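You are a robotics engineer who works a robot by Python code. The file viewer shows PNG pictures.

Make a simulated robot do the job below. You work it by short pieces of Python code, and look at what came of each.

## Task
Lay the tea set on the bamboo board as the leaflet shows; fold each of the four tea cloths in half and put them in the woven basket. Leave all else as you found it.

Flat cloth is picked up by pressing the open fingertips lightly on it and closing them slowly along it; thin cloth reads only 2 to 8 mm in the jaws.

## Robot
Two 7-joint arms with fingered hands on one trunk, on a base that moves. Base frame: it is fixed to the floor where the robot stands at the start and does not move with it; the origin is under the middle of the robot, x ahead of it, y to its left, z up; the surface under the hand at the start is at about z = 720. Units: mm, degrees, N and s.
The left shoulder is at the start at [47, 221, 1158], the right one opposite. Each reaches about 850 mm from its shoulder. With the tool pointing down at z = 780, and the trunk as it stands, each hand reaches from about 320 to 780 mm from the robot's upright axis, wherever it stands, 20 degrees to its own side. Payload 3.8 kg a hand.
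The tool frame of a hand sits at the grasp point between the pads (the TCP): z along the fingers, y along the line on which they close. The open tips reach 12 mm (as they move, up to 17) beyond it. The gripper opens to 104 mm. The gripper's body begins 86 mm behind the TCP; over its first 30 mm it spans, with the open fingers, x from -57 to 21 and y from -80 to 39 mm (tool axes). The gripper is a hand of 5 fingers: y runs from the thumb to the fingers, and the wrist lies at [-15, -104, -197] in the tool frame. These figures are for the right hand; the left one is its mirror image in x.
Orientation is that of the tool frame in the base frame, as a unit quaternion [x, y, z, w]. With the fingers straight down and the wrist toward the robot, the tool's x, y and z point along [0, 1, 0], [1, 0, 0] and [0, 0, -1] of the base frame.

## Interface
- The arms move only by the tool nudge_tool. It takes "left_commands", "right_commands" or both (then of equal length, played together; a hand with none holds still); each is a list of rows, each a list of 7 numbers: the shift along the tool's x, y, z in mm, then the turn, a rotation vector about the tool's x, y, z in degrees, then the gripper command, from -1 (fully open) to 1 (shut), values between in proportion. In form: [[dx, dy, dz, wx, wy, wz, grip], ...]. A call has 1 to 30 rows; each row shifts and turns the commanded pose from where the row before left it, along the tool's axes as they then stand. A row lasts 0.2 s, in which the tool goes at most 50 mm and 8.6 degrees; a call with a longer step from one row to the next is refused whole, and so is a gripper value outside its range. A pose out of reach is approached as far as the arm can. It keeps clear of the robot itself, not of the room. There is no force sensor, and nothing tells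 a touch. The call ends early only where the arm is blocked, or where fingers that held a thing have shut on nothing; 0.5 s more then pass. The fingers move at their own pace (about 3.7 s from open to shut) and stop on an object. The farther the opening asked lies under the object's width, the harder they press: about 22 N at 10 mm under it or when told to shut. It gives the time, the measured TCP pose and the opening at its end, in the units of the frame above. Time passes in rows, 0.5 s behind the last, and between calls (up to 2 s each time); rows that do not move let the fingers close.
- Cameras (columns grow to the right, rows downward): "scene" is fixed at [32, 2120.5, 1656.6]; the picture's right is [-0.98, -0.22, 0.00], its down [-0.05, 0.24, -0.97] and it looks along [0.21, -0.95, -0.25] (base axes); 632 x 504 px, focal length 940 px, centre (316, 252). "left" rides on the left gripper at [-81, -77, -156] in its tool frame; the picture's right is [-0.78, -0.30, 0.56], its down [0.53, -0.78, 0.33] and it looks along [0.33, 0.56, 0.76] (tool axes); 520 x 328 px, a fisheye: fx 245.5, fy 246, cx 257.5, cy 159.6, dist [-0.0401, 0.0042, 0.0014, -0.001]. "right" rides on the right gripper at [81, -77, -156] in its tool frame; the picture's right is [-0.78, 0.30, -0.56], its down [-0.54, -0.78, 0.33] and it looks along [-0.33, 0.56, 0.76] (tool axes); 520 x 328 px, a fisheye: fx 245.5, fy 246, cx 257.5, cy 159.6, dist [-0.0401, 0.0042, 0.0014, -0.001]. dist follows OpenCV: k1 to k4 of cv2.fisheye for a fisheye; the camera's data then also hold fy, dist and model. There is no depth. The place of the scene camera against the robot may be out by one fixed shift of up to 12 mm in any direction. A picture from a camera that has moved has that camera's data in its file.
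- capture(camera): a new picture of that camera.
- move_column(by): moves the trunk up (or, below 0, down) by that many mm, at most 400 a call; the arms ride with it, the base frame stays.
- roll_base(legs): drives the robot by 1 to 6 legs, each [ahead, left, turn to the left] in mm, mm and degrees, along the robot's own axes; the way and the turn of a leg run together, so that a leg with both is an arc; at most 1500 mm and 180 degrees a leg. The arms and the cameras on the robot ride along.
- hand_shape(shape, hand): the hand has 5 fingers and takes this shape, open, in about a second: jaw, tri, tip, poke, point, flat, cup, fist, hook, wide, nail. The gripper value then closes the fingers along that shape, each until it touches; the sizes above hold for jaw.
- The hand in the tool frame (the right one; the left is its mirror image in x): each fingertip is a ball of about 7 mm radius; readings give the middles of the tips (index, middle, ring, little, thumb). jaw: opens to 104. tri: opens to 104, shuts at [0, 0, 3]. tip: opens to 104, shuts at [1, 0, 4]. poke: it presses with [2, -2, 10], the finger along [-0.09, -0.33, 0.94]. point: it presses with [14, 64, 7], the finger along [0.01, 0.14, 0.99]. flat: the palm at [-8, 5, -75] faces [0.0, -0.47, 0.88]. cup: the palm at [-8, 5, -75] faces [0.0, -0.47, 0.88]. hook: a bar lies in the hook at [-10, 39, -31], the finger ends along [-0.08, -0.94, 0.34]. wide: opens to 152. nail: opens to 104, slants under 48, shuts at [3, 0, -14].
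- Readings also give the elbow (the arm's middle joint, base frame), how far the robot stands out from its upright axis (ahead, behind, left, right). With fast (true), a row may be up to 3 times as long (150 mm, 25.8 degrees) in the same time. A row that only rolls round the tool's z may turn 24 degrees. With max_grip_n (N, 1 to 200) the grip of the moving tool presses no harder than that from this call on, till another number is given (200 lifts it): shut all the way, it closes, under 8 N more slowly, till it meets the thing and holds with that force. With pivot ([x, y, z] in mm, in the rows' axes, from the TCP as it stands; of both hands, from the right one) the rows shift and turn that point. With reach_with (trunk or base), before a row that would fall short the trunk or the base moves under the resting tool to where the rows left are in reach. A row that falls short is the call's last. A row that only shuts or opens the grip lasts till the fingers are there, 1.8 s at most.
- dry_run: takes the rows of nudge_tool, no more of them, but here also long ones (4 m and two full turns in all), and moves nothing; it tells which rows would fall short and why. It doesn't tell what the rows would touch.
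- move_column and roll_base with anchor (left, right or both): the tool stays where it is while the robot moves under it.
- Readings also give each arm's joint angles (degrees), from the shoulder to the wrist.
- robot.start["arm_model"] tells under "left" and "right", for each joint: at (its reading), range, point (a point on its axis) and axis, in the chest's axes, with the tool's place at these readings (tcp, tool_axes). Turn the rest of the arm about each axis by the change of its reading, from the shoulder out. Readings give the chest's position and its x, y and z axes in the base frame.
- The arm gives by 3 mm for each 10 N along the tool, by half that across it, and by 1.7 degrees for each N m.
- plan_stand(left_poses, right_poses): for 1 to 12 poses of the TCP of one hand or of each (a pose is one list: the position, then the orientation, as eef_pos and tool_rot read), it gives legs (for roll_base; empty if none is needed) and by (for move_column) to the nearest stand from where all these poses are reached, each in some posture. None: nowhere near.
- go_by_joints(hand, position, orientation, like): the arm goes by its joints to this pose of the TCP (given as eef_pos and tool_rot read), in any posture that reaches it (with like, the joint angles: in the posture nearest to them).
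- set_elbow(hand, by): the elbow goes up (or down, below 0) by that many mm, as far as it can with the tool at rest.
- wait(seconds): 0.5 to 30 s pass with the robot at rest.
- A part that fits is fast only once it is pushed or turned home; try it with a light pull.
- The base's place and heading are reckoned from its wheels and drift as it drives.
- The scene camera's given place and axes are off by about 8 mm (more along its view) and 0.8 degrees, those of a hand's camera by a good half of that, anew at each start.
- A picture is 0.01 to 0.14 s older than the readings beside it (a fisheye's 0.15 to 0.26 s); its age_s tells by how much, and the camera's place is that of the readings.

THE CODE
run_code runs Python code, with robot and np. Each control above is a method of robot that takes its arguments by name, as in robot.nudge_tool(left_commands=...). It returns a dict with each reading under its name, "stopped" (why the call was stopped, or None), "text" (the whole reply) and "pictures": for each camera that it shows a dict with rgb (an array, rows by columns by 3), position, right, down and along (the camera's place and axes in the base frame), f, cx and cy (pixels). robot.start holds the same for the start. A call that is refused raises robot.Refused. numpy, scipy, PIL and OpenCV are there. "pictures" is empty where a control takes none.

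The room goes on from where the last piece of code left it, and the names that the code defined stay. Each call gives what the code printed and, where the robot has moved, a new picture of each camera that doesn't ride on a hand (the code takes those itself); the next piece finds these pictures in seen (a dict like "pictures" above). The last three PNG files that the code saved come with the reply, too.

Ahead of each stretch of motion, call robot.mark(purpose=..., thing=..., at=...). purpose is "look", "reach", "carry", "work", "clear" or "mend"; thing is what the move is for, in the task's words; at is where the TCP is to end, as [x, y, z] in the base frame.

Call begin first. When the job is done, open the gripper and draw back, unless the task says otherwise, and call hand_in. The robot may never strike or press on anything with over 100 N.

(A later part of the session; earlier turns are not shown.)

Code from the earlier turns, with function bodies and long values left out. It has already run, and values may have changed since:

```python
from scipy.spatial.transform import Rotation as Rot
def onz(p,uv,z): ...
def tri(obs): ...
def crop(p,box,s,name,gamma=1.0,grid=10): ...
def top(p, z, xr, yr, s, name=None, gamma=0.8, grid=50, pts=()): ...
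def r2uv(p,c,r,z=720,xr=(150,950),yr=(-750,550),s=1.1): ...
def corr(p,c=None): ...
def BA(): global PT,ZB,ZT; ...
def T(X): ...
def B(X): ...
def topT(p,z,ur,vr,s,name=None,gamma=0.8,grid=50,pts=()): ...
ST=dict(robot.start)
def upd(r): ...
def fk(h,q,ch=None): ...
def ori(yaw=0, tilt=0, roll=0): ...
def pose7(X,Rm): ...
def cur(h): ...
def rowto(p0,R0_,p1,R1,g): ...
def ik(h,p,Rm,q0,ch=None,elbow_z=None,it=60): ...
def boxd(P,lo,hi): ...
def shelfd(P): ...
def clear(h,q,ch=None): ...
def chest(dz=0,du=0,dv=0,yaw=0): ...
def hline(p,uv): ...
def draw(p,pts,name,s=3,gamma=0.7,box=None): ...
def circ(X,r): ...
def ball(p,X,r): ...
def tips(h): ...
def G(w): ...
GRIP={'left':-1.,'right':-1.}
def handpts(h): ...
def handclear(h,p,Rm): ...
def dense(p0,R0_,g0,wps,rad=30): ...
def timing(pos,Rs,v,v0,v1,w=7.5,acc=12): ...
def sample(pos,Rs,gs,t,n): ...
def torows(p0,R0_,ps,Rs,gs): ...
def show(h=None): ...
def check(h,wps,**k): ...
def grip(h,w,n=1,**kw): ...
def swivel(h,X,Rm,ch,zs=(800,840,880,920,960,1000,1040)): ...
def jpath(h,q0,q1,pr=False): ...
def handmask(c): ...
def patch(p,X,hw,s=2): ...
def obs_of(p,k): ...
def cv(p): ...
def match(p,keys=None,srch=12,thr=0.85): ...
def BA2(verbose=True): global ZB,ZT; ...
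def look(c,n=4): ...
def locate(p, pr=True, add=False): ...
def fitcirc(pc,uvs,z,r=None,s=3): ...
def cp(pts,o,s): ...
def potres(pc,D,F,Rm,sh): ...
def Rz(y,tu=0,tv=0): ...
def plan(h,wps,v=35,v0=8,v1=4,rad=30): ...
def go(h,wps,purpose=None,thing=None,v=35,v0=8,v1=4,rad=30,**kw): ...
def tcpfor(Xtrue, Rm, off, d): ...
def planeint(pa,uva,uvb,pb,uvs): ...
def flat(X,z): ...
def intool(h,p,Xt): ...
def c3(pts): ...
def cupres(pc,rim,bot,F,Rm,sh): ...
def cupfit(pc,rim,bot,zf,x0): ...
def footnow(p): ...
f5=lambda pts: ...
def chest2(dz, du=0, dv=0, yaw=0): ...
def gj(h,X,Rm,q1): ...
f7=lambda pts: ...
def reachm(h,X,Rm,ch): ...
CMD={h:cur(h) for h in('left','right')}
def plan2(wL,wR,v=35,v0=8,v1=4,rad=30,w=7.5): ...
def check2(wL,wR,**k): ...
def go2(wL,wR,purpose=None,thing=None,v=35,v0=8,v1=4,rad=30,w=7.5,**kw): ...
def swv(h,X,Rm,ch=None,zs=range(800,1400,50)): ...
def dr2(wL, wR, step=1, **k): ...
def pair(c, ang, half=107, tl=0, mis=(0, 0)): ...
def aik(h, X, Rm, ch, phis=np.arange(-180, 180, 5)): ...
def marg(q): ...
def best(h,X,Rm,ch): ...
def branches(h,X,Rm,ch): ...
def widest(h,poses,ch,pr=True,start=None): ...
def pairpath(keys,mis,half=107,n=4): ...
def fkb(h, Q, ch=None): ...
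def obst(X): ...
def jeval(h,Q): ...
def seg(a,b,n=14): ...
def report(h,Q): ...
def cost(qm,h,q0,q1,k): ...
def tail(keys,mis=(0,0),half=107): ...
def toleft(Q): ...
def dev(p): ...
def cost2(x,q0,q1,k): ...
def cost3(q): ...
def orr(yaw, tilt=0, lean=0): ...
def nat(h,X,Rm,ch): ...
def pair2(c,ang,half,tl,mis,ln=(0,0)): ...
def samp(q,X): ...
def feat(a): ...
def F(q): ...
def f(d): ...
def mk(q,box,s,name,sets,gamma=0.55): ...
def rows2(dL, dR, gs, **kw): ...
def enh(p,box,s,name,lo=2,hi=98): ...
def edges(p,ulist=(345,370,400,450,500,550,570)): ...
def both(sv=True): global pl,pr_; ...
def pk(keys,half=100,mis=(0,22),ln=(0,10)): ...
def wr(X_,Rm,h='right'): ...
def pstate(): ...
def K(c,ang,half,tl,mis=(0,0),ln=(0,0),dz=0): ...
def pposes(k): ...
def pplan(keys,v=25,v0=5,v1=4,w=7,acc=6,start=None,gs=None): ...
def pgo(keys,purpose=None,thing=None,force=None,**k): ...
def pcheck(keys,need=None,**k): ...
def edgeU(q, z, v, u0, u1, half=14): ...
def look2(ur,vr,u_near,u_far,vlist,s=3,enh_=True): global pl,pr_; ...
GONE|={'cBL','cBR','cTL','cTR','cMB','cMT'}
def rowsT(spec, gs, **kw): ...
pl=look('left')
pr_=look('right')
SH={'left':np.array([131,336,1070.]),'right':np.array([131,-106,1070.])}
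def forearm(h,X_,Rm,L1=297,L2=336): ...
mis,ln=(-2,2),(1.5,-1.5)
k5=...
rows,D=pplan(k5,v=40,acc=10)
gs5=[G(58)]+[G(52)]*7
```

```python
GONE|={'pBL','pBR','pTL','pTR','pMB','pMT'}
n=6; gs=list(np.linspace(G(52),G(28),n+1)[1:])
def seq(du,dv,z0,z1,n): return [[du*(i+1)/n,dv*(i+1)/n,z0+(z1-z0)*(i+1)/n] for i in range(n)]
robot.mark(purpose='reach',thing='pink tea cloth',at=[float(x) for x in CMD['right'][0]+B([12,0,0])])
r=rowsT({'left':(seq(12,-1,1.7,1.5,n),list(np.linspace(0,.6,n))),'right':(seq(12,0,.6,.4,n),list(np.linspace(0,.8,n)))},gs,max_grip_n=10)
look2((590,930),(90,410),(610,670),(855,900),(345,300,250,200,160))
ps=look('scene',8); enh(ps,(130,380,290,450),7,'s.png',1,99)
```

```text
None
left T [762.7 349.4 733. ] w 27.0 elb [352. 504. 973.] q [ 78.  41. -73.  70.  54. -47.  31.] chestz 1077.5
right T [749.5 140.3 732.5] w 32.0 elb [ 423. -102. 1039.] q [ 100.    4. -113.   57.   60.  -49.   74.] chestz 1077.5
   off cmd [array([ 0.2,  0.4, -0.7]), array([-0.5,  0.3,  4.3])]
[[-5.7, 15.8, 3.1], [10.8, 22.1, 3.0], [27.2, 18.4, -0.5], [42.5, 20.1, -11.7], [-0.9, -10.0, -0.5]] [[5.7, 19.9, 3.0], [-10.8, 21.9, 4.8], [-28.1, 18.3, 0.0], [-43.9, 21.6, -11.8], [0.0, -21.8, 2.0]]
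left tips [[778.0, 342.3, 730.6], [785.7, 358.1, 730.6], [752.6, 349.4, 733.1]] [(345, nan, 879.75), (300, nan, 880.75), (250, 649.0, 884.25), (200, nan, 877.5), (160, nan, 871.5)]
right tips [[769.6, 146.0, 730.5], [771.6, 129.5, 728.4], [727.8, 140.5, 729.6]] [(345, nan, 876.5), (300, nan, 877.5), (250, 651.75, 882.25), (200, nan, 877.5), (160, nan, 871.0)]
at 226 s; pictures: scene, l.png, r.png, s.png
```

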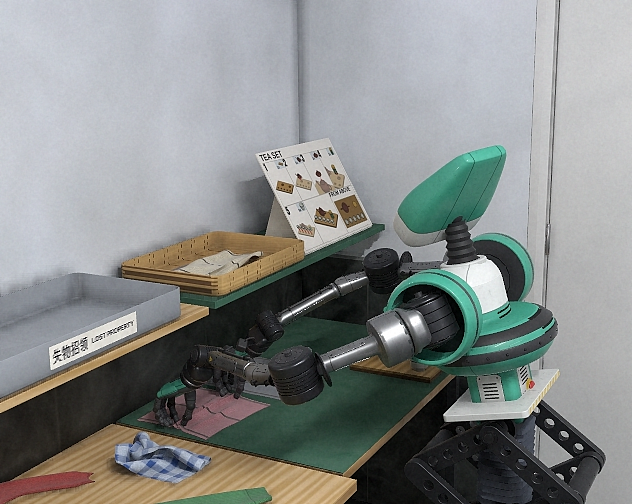

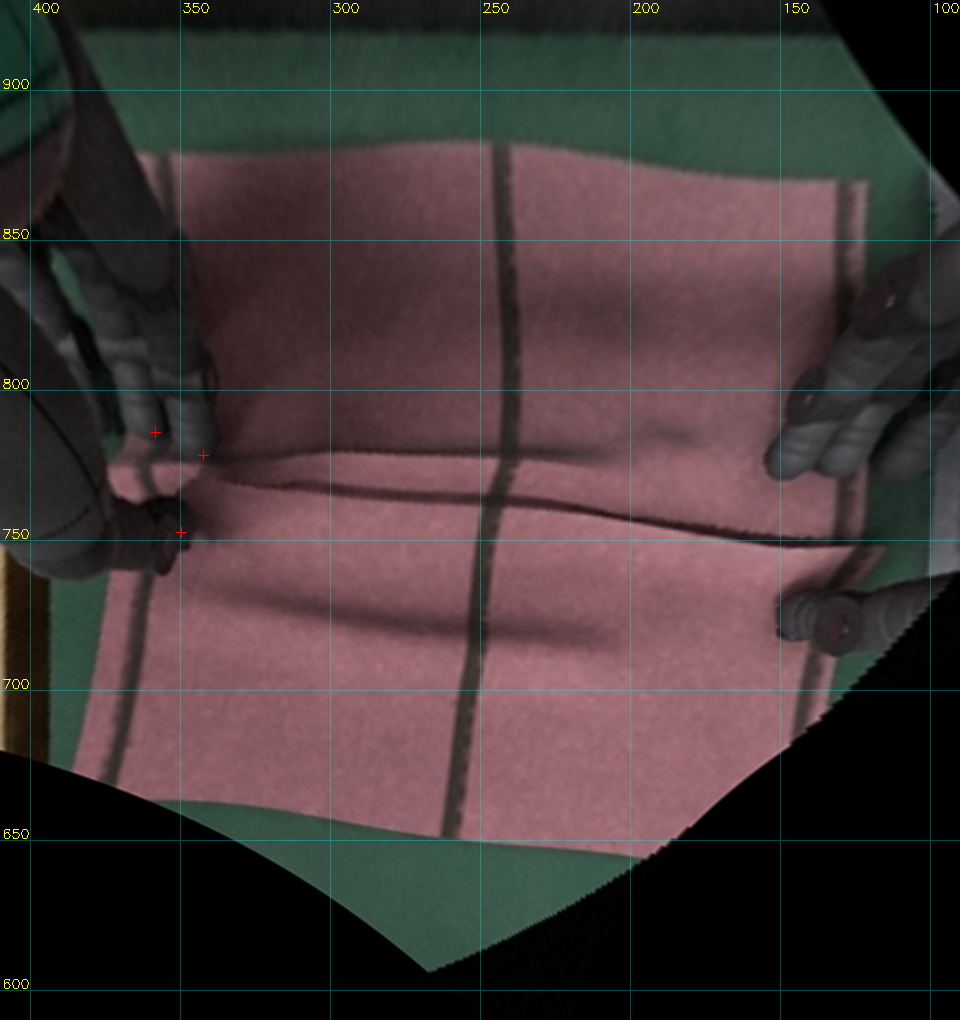

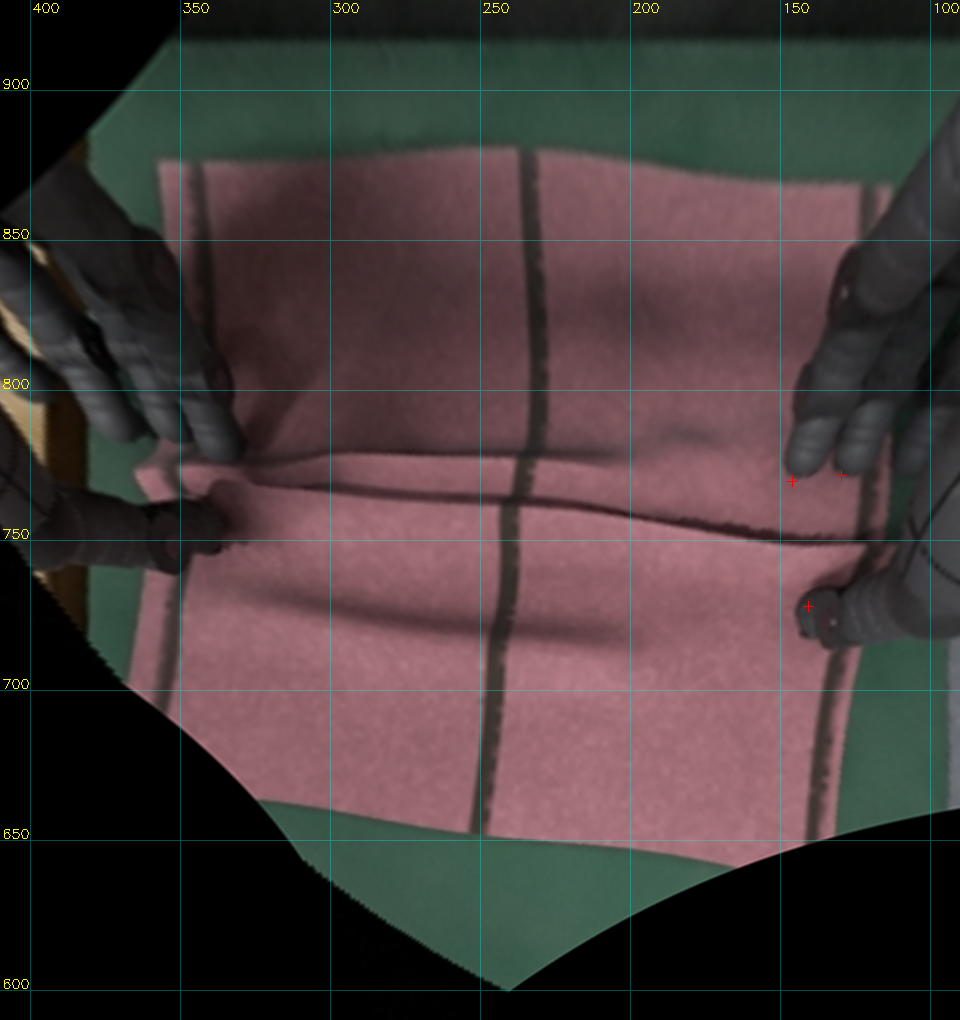

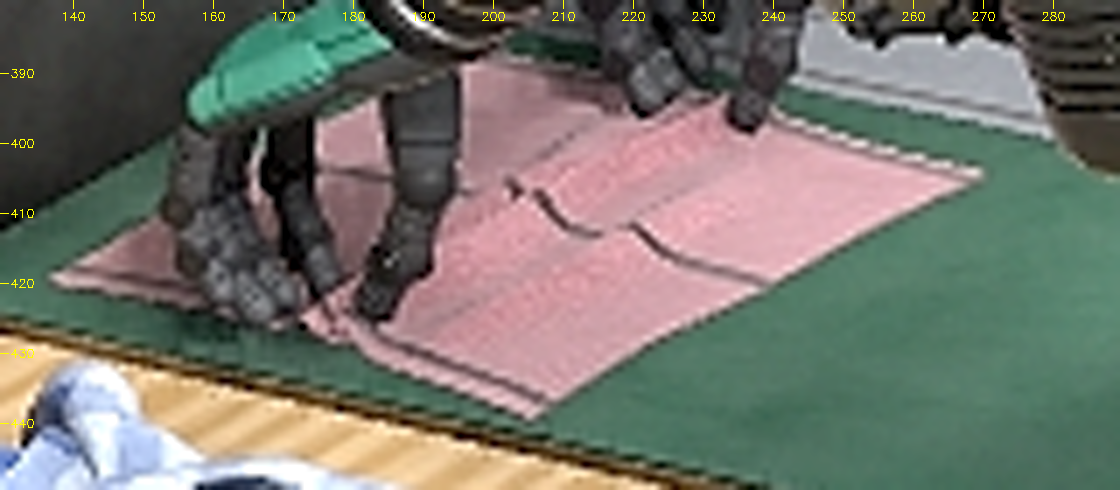

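```python
def rowsT2(spec,**kw):
    out={}
    for h,(ds,ts,gs) in spec.items():
        p,Rm=CMD[h]; n=len(gs); ds=list(ds)+[ds[-1]]*(n-len(ds)); ts=list(ts)+[ts[-1]]*(n-len(ts))
        ps_=[p+B(d) for d in ds]; Rs_=[Rm@Rot.from_euler('x',-t,degrees=True).as_matrix() for t in ts]
        out[h+'_commands']=torows(p,Rm,ps_,Rs_,gs); CMD[h]=(ps_[-1],Rs_[-1]); GRIP[h]=gs[-1]
    r=upd(robot.nudge_tool(**out,**kw)); print(r['stopped']); show(); print('   off cmd',[T(cur(h)[0]-CMD[h][0]) for h in('left','right')])
    print(ST['left_fingertips'],ST['right_fingertips']); return r
n=5
r=rowsT2({'left':(seq(-4,0,-1.7,-1.7,n),[-.8],list(np.linspace(G(28),G(21),n+1)[1:])),'right':(seq(-8,0,-.4,-.4,n),[-1.6],list(np.linspace(G(28),G(15),n+1)[1:]))},max_grip_n=10)
look2((590,930),(90,410),(610,670),(845,900),(345,300,250,200,160))
ps=look('scene',8); enh(ps,(130,380,290,450),7,'s.png',1,99)
```

```text
None
left T [759.4 349.1 733.8] w 20.2 elb [350. 506. 973.] q [ 78.  42. -73.  71.  54. -48.  31.] chestz 1077.5
right T [743.1 140.6 731.7] w 17.3 elb [ 423. -105. 1040.] q [ 100.    4. -113.   58.   60.  -50.   74.] chestz 1077.5
   off cmd [array([0.9, 0.1, 1.8]), array([1.1, 0.6, 3.9])]
[[-5.7, 17.2, 4.1], [11.7, 17.8, 4.1], [27.0, 13.0, -0.5], [43.6, 14.2, -11.9], [0.6, -12.6, 2.2]] [[6.4, 10.1, 1.3], [-11.4, 17.4, 2.8], [-28.3, 11.5, 0.3], [-43.1, 13.7, -12.1], [0.8, -4.8, 0.1]]
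left tips [[776.2, 341.9, 730.5], [778.3, 359.1, 730.0], [747.0, 350.7, 731.1]] [(345, nan, 875.0), (300, nan, 875.0), (250, 650.25, 877.0), (200, nan, 869.75), (160, nan, 862.25)]
right tips [[753.3, 146.9, 730.8], [760.5, 129.1, 729.0], [738.4, 141.4, 731.5]] [(345, nan, 874.25), (300, nan, 874.75), (250, 652.5, 877.5), (200, nan, 871.75), (160, nan, 864.25)]
at 228 s; pictures: scene, l.png, r.png, s.png
```

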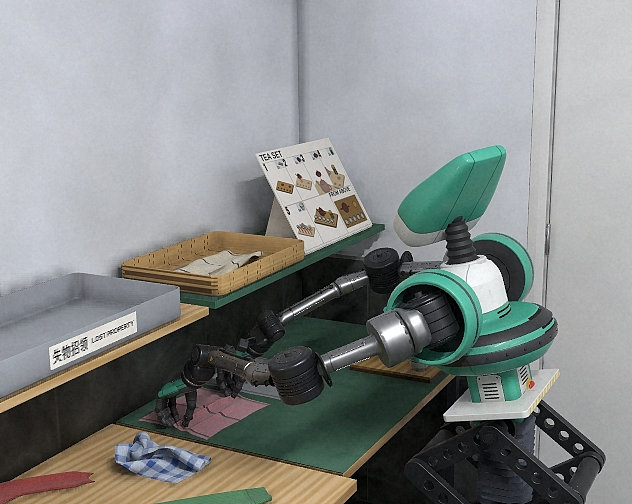

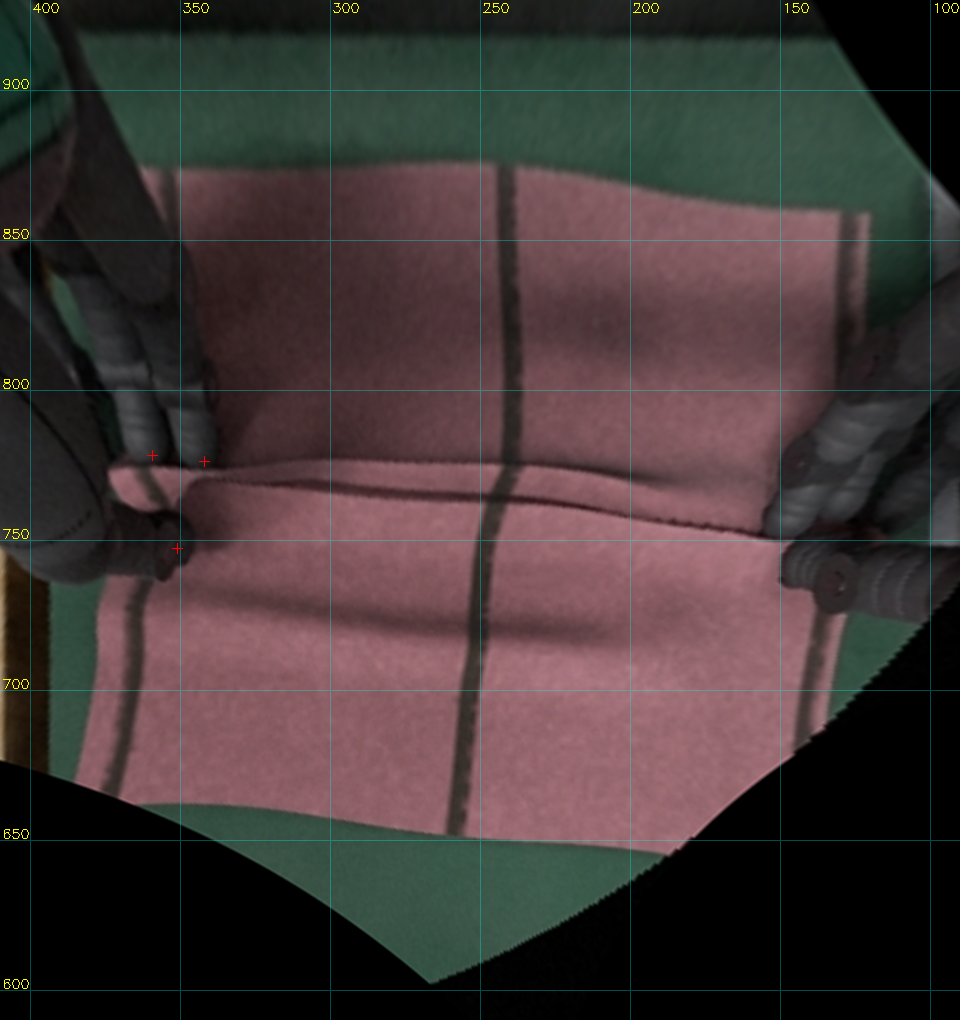

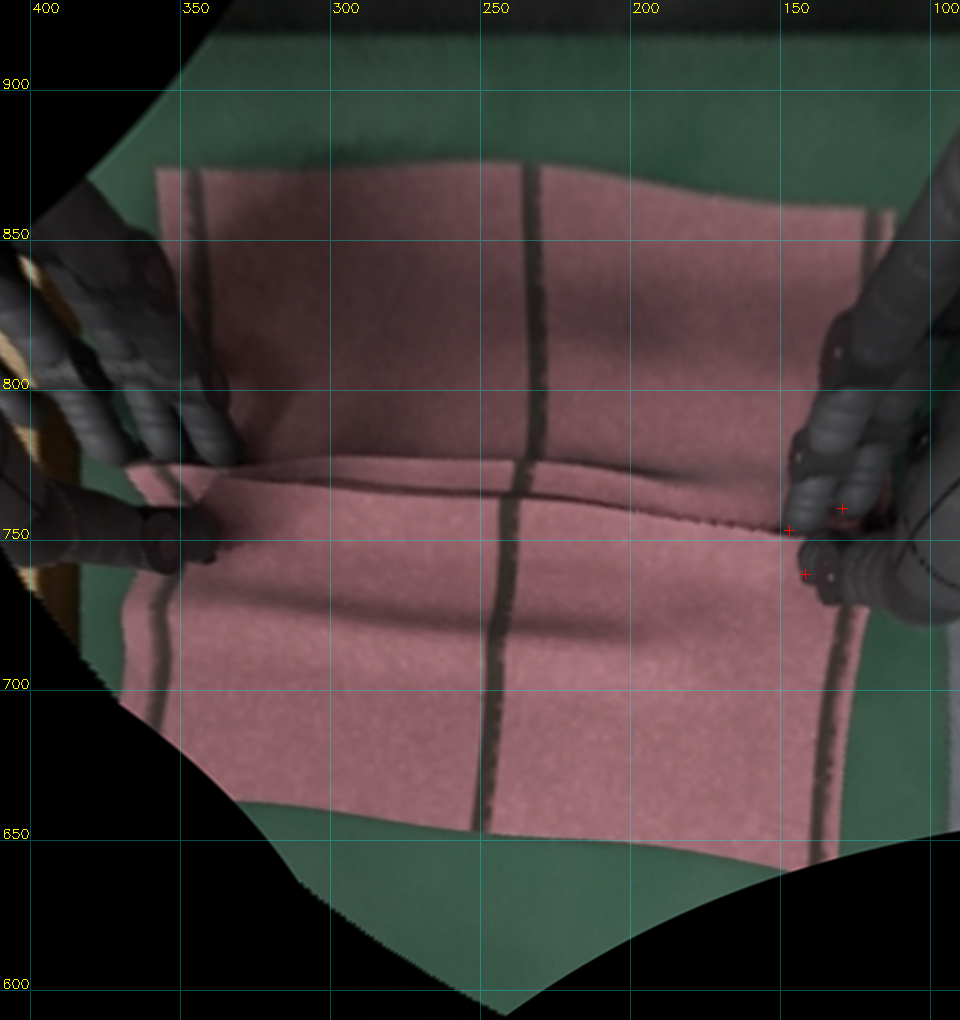

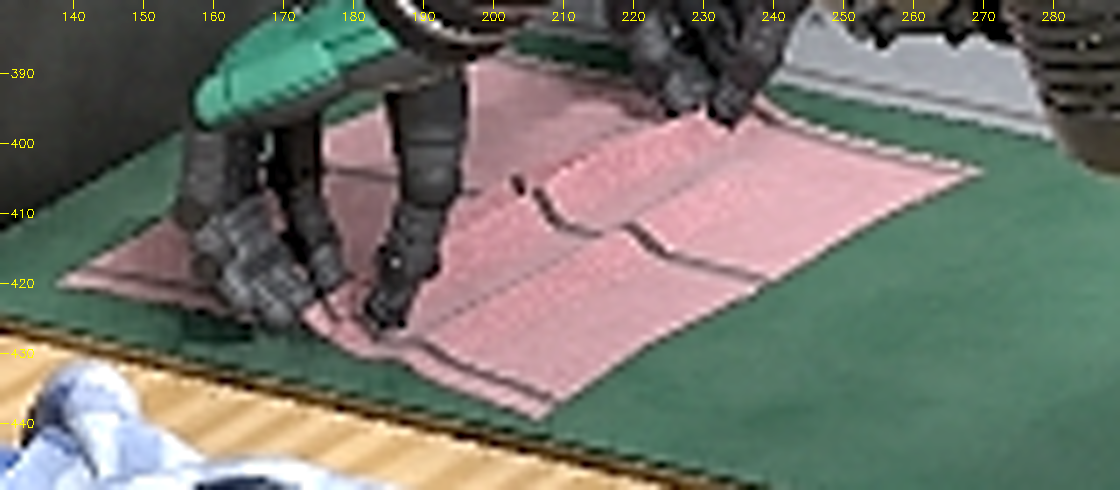

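```python
pr8=look('right',8); pl8=look('left',8); ps=look('scene',12)
crop(pr8,(200,160,310,260),9,'r.png',0.5); crop(pl8,(410,10,520,110),9,'l.png',0.5); enh(ps,(160,378,250,435),13,'s.png',1,99)
```

```text
at 228 s; pictures: r.png, l.png, s.png
```

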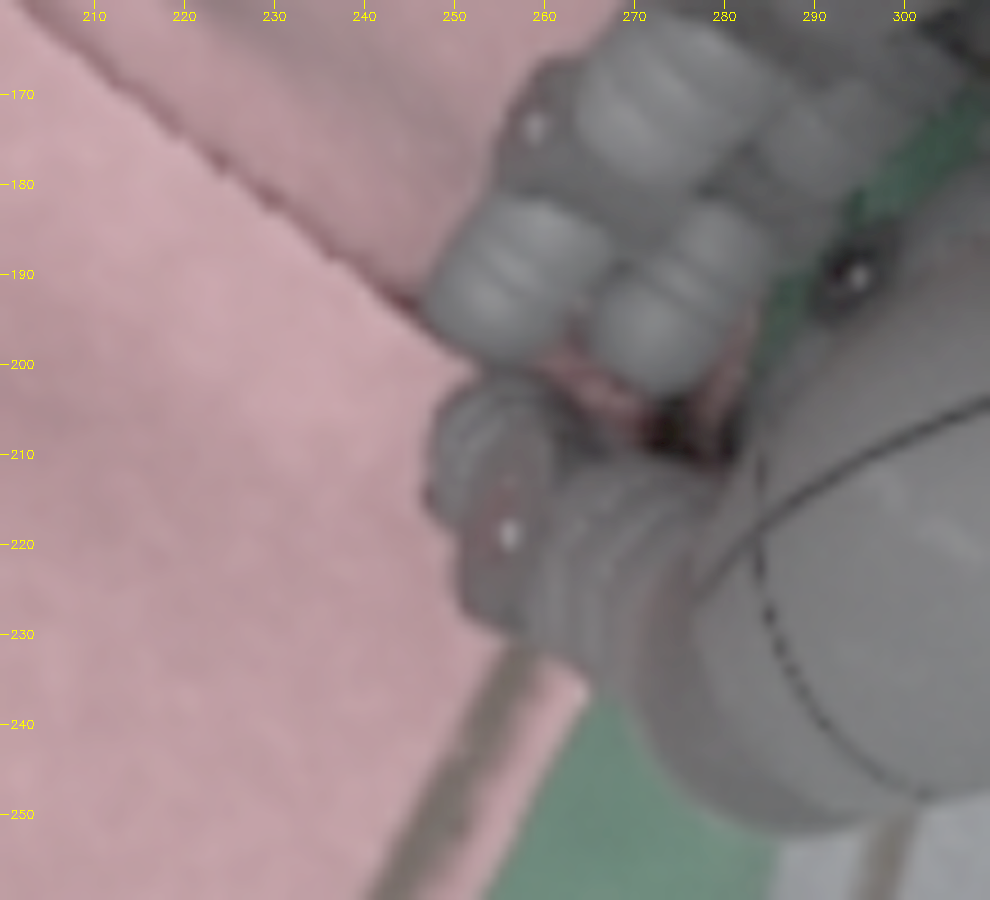

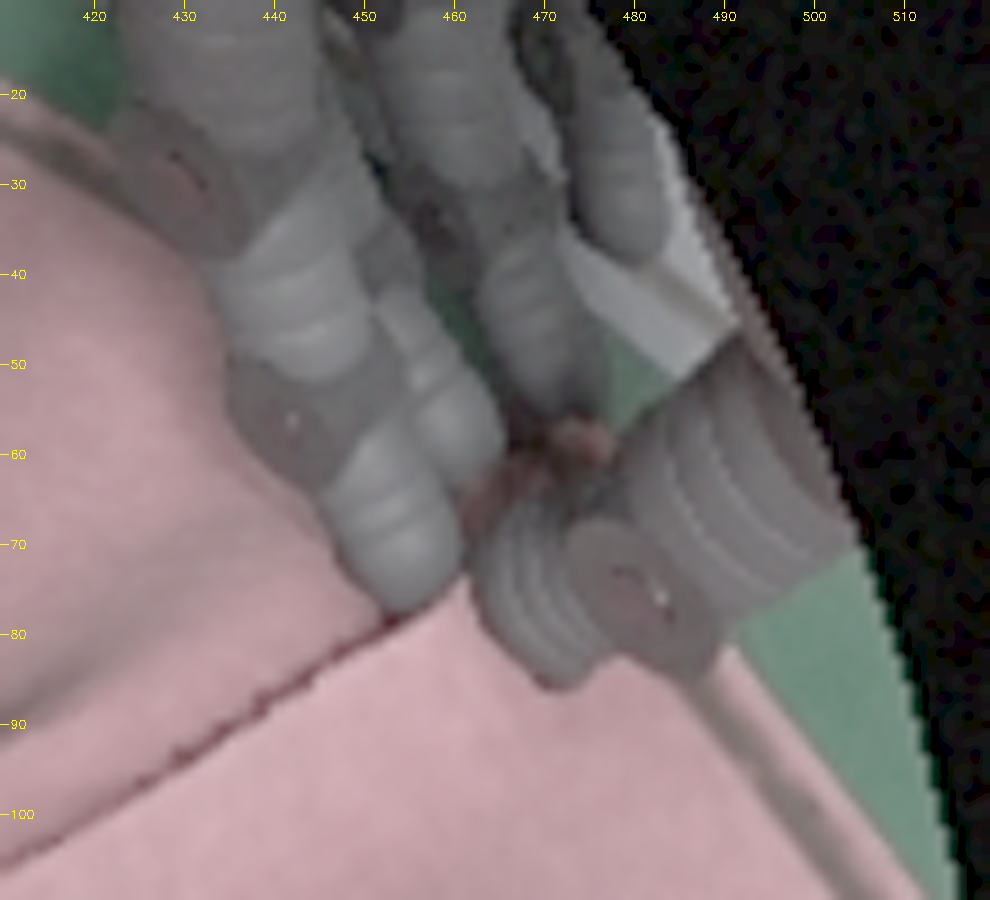

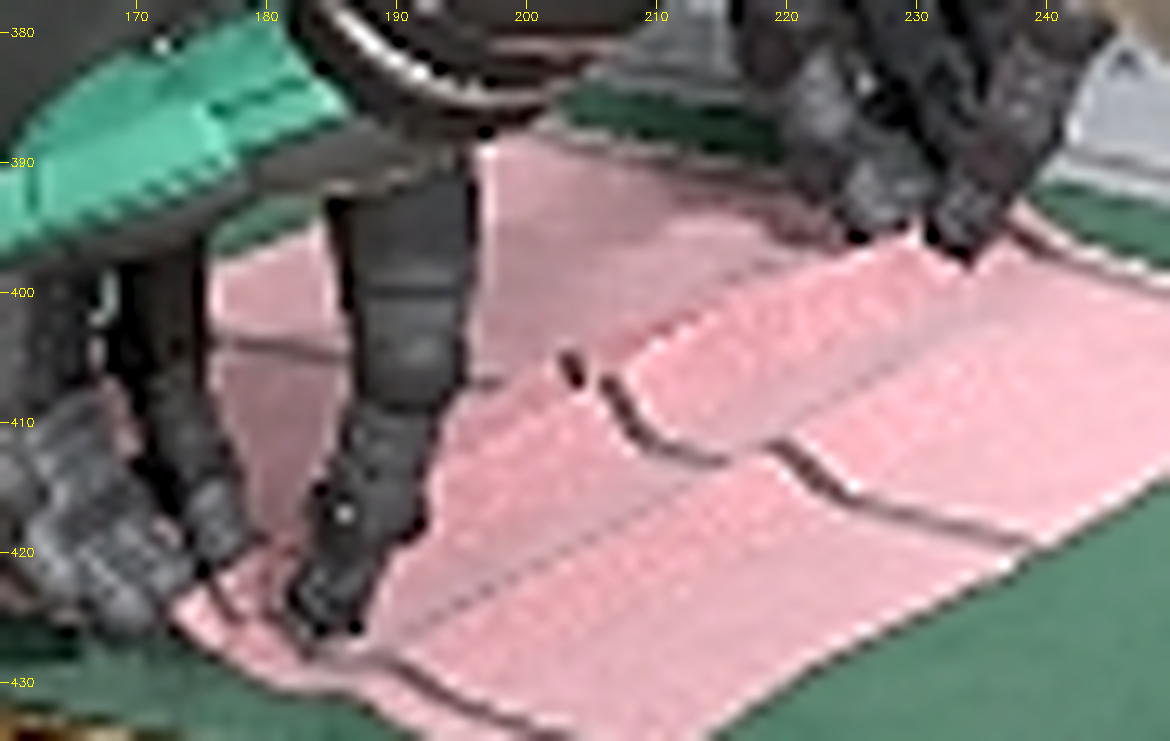

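```python
robot.mark(purpose='mend',thing='pink tea cloth',at=[float(x) for x in CMD['right'][0]+B([8,0,0])])
gR=[G(15),G(21),G(27),G(33),G(39),G(45),G(50),G(50),G(50),G(50),G(50)]
dR=[[0,0,7],[1,0,10],[2.5,0,11],[4,0,11],[5.5,0,11],[7,0,11],[8,0,11],[8,0,10],[8,0,6],[8,0,2],[8,0,0.8]]
gL=[G(18),G(15),1,1,1,1,1,1,1,1,1]
r=rowsT2({'left':([[0.5,0,-.2],[1,0,-.4],[1.5,0,-.6]],[.5,1,1.5],gL),'right':(dR,[0,.3,.6,.7],gR)},max_grip_n=10)
look2((590,930),(90,410),(610,680),(835,890),(345,300,250,200,160))
ps=look('scene',8); enh(ps,(160,378,250,435),13,'s.png',1,99)
```

```text
None
left T [760.9 348.2 733.2] w 10.8 elb [348. 507. 971.] q [ 77.  42. -72.  72.  53. -46.  32.] chestz 1077.6
right T [750.8 139.8 733.6] w 49.0 elb [ 423. -102. 1037.] q [ 100.    4. -112.   56.   60.  -49.   73.] chestz 1077.6
   off cmd [array([ 0.9, -0.8,  1.8]), array([ 0.8, -0.2,  5. ])]
[[-6.4, 12.4, 3.6], [11.2, 13.1, 3.2], [26.6, 7.9, 0.6], [41.0, 10.3, -11.5], [-0.8, -4.5, 0.2]] [[5.9, 31.5, 4.3], [-11.4, 32.8, 4.3], [-28.1, 33.1, 0.4], [-43.2, 34.2, -12.4], [0.1, -32.8, 3.6]]
left tips [[772.9, 340.6, 730.5], [775.1, 358.1, 730.4], [756.4, 347.8, 732.8]] [(345, nan, 868.5), (300, nan, 871.0), (250, 652.0, 874.0), (200, nan, 868.25), (160, nan, 862.25)]
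right tips [[782.5, 145.6, 730.4], [783.6, 128.3, 729.9], [718.1, 140.3, 729.1]] [(345, nan, 867.25), (300, nan, 869.25), (250, 654.5, 874.25), (200, nan, 870.25), (160, nan, 863.75)]
at 232 s; pictures: scene, l.png, r.png, s.png
```

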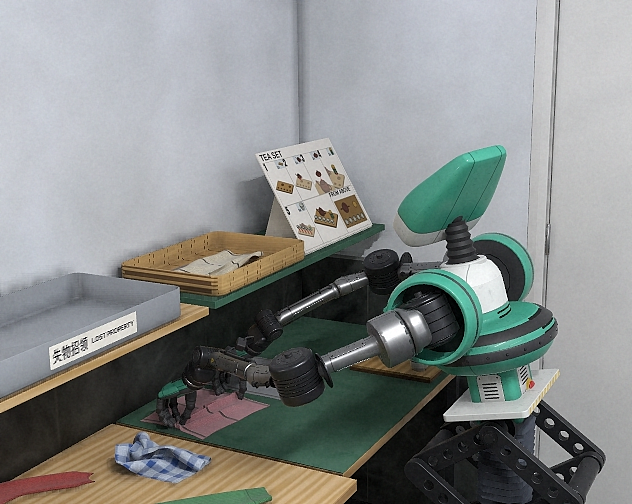

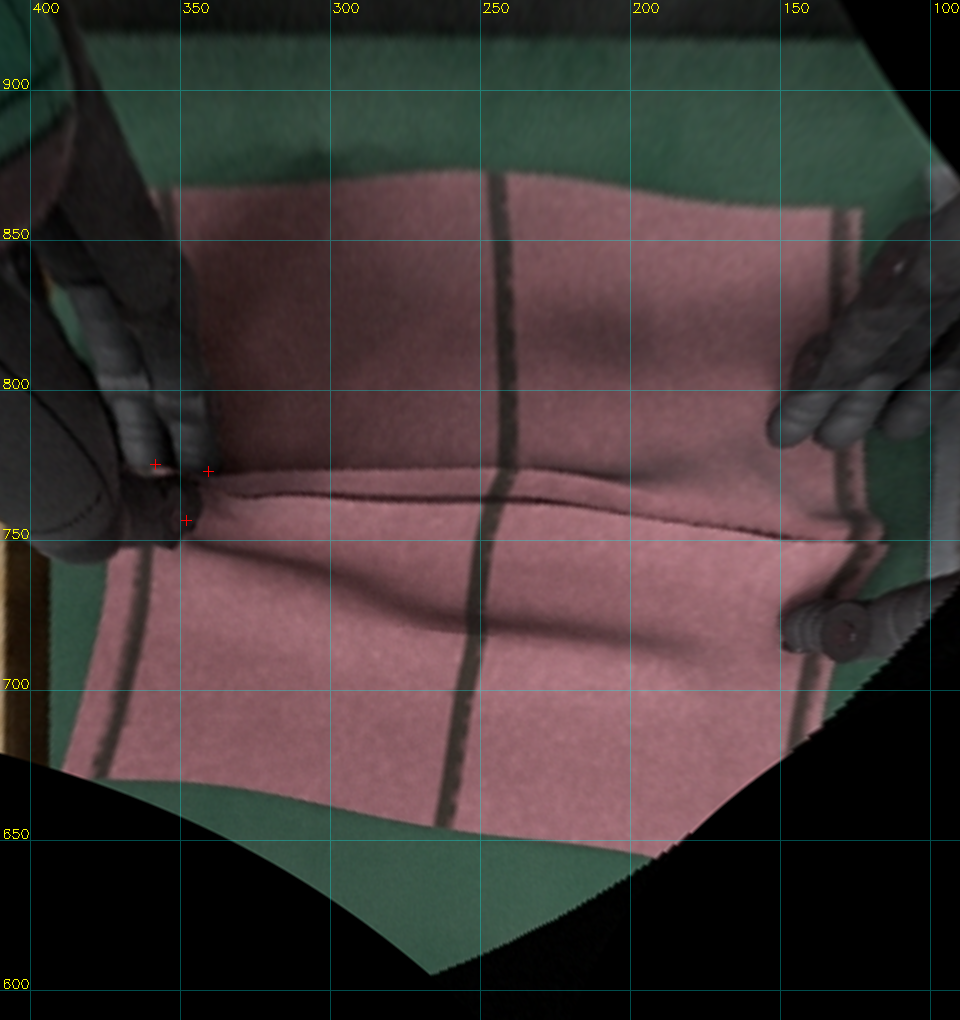

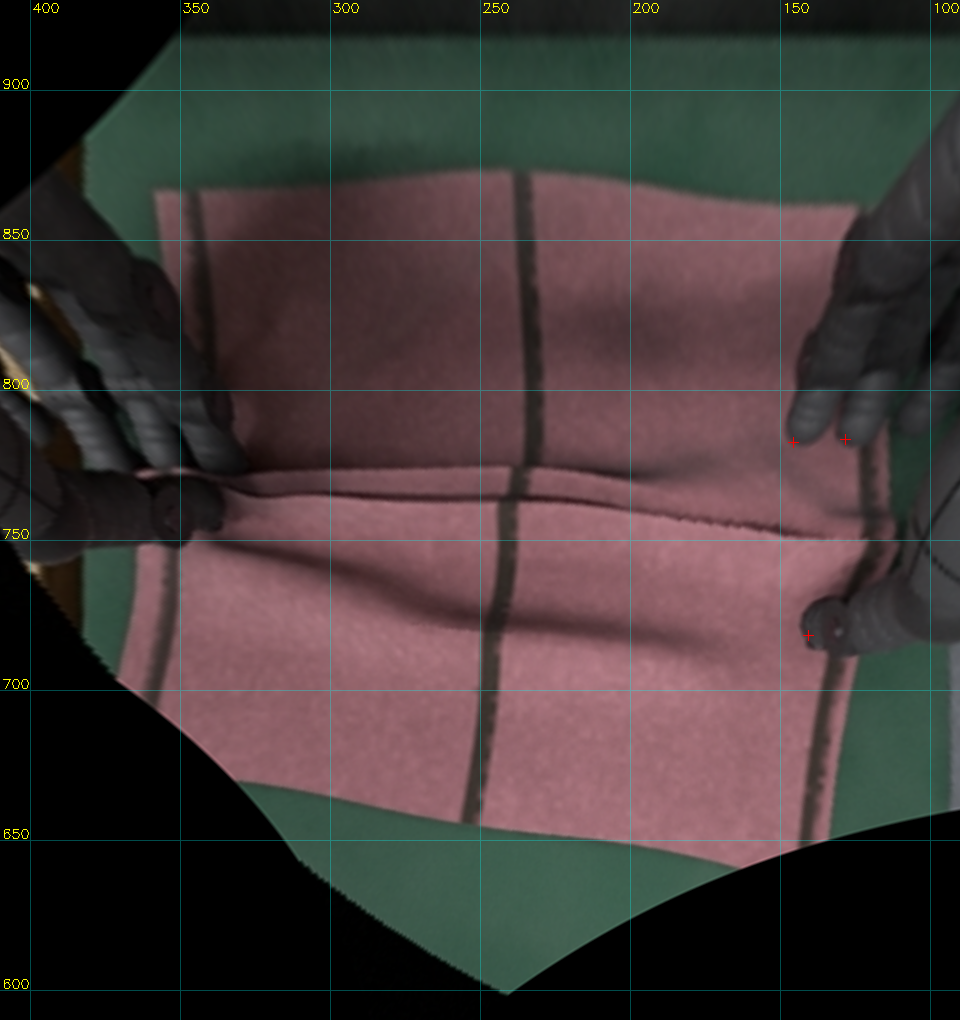

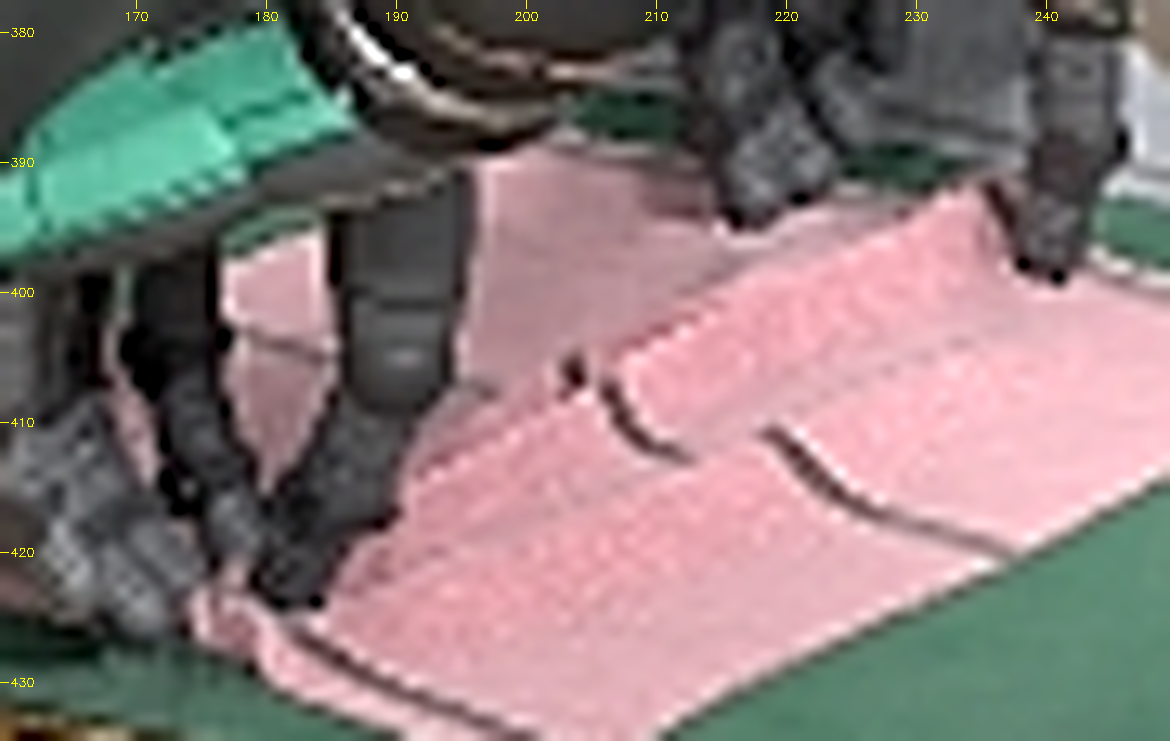

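```python
n=9; gR=list(np.linspace(G(50),G(14),n+1)[1:])+[1,1,1]
robot.mark(purpose='reach',thing='pink tea cloth',at=[float(x) for x in CMD['right'][0]+B([-2,0,-1])])
r=rowsT2({'right':(seq(-2,0,0,-1.2,n),list(np.linspace(0,1,n)),gR)},max_grip_n=10)
look2((590,930),(90,410),(610,690),(825,890),(345,300,250,200,160))
pr8=look('right',6); crop(pr8,(170,130,310,260),7,'r2.png',0.5)
```

```text
None
left T [760.8 348.3 733.2] w 10.8 elb [348. 507. 972.] q [ 77.  42. -72.  72.  53. -46.  32.] chestz 1078.8
right T [748.5 140.6 731.7] w 16.9 elb [ 424. -102. 1041.] q [ 100.    4. -114.   57.   59.  -48.   76.] chestz 1078.8
   off cmd [array([ 0.8, -0.7,  1.8]), array([0.5, 0.6, 4.3])]
[[-6.4, 12.4, 3.6], [11.0, 12.4, 2.4], [26.6, 7.9, 0.6], [41.0, 10.3, -11.5], [-0.8, -4.5, 0.2]] [[5.4, 11.9, 2.8], [-10.9, 15.6, 3.5], [-28.3, 11.3, 0.7], [-42.2, 14.8, -12.5], [1.7, -5.8, 0.6]]
left tips [[772.8, 340.7, 730.5], [774.3, 358.0, 731.2], [756.3, 347.9, 732.8]] [(345, nan, 869.25), (300, nan, 868.25), (250, 661.5, 868.0), (200, nan, 859.5), (160, nan, 850.25)]
right tips [[760.6, 145.9, 729.6], [764.2, 129.6, 728.7], [742.8, 142.3, 730.9]] [(345, nan, 868.5), (300, nan, 867.75), (250, 663.25, 869.25), (200, nan, 862.5), (160, nan, 852.75)]
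at 235 s; pictures: scene, l.png, r.png, r2.png
```

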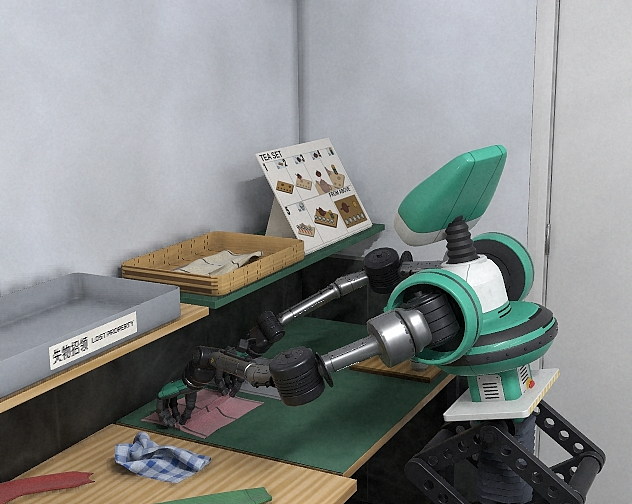

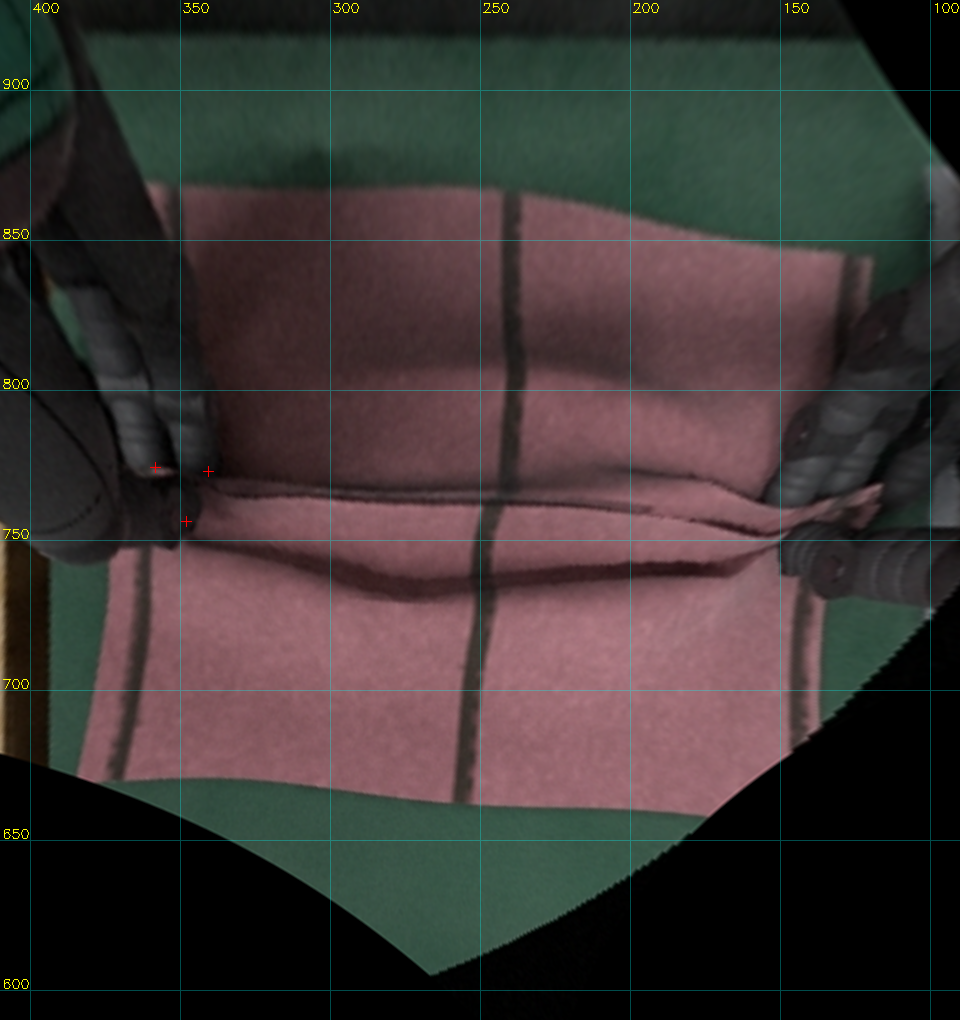

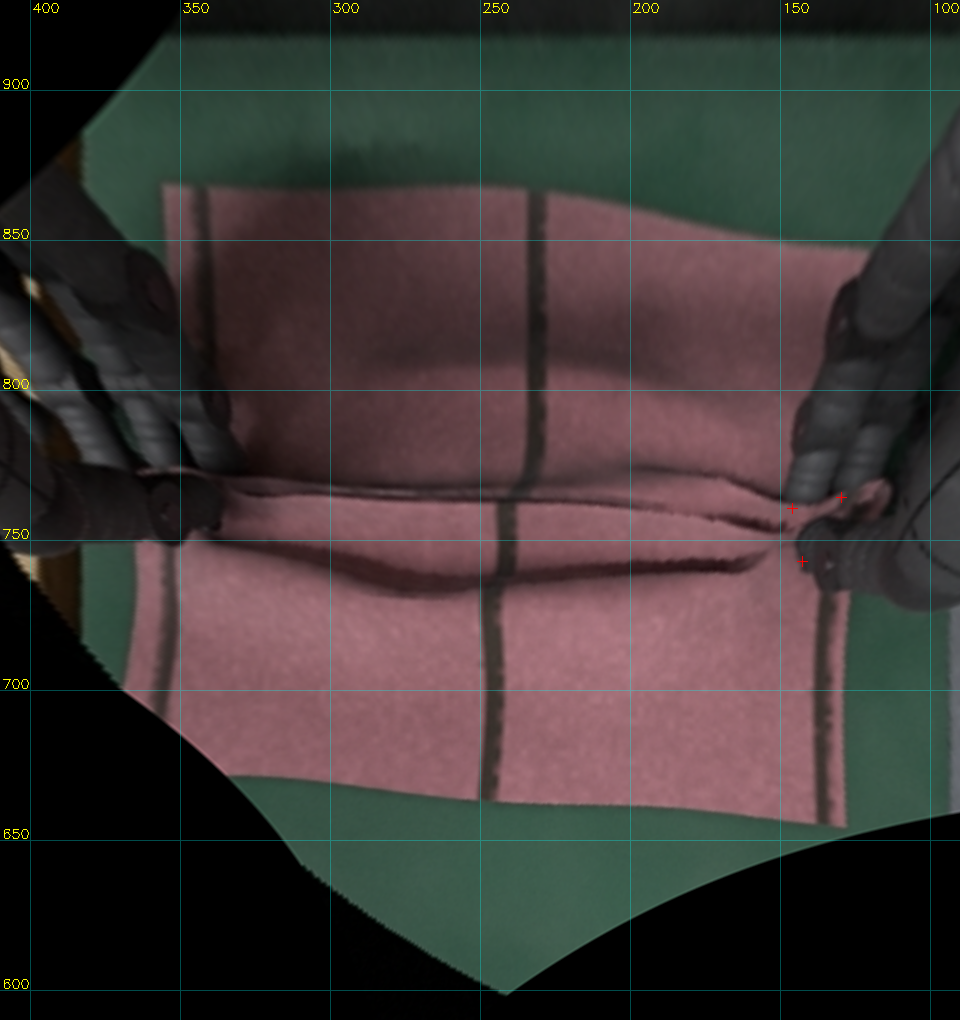

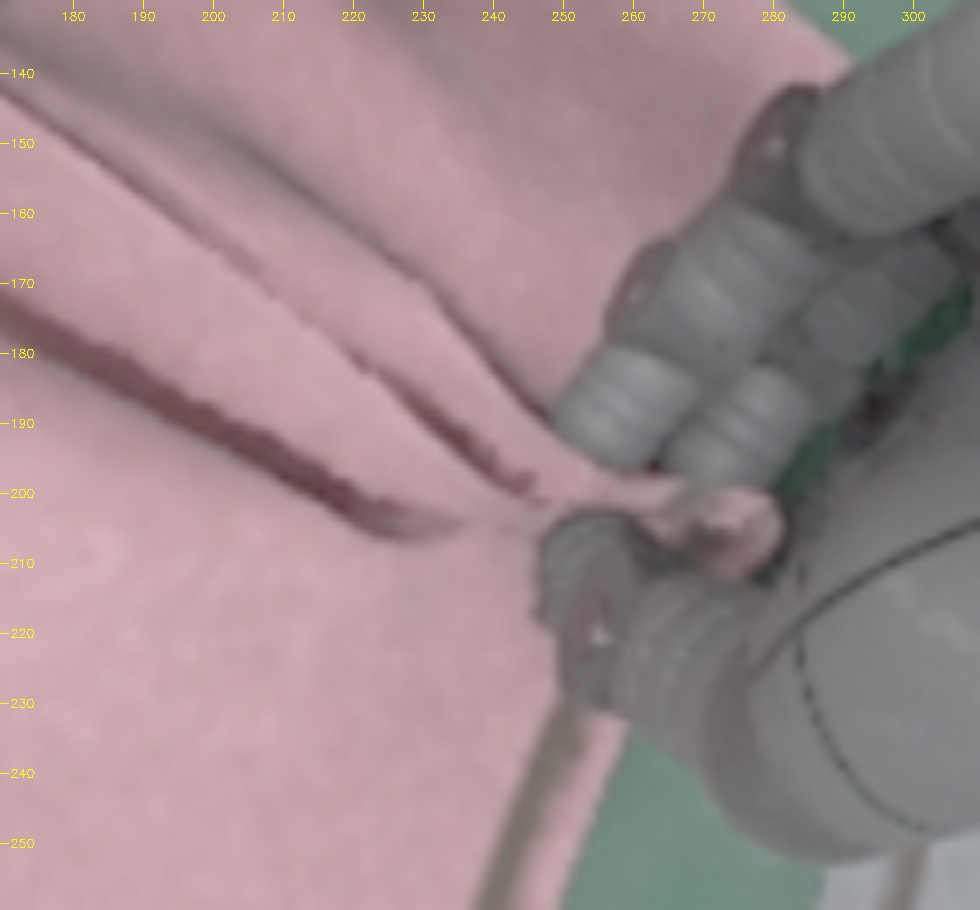

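```python
s0=pstate(); print(s0)
hf=s0[4]; mis=(s0[8],s0[9]); ln=(1.5,-1.5)
k1=[K([753,244.5,745],s0[3],hf,4,mis,ln,dz=4),K([742,244,768],-3,hf,9,mis,ln,dz=4)]
k2=[K([700,243,812],-2,hf,20,(-2,2),ln,dz=4),K([620,236,850],-1,hf,18,(-2,2),ln,dz=4),K([545,215,905],0,hf,8,(-2,2),ln,dz=4),K([530,175,1060],0,hf,6,(-2,2),ln,dz=4),K([532,155,1160],0,hf,12,(-2,2),ln,dz=4),K([575,148,1232],0,hf,26,(-2,2),ln,dz=4),K([710,144,1232],0,hf,31,(-2,2),ln,dz=4),K([850,141,1195],0,hf,36,(-2,2),ln,dz=4)]
rows,D=pplan(k1+k2,v=28); print([min(forearm(h,*d[i]) for d in D[:20]) for i,h in enumerate(('left','right'))])
if pcheck(k1+k2,v=28,need=15):
    pgo(k1,'work','pink tea cloth',v=8,v0=3,v1=5)
    pl=look('left'); pr_=look('right'); ps=look('scene',6)
    crop(pl,(150,0,520,328),3,'l.png',0.6,50); crop(pr_,(0,0,370,328),3,'r.png',0.6,50); enh(ps,(130,360,290,450),7,'s.png',1,99)
```

```text
[754.  244.5 729.4  -3.3 104.7   4.    3.2   2.5  -1.3   2.7   1.5  -1.5]
[22, 38]
38 rows; cam gap 62 clear [77, 67, 59, 62, 72, 67, 71, 80, 83, 75, 70, 65, 56, 42, 26, 23, 23, 23, 34, 35, 48, 71, 96, 121, 137, 116, 99, 87, 83, 82, 79, 73, 66, 59, 52, 47, 44, 41]
['every row is in reach']
left T [748.  348.7 767.8] w 9.7 elb [329. 535. 983.] q [ 78.  49. -73.  84.  47. -46.  41.] chestz 1077.1
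right T [737.2 139.4 768.3] w 14.4 elb [ 425. -129. 1066.] q [ 106.    9. -114.   72.   50.  -52.   88.] chestz 1077.1
   off cmd [array([ 0.6,  0.2, -2.2]), array([ 0.7, -0.1,  2.3])]
[[-6.1, 11.2, 2.8], [11.9, 11.2, 2.6], [26.6, 7.9, 0.6], [41.0, 10.3, -11.5], [-0.8, -4.5, 0.2]] [[5.4, 11.9, 2.8], [-10.4, 14.6, 4.0], [-27.5, 9.8, 0.2], [-42.0, 10.9, -11.6], [0.4, -5.5, 0.2]]
at 236 s; pictures: scene, l.png, r.png, s.png
```

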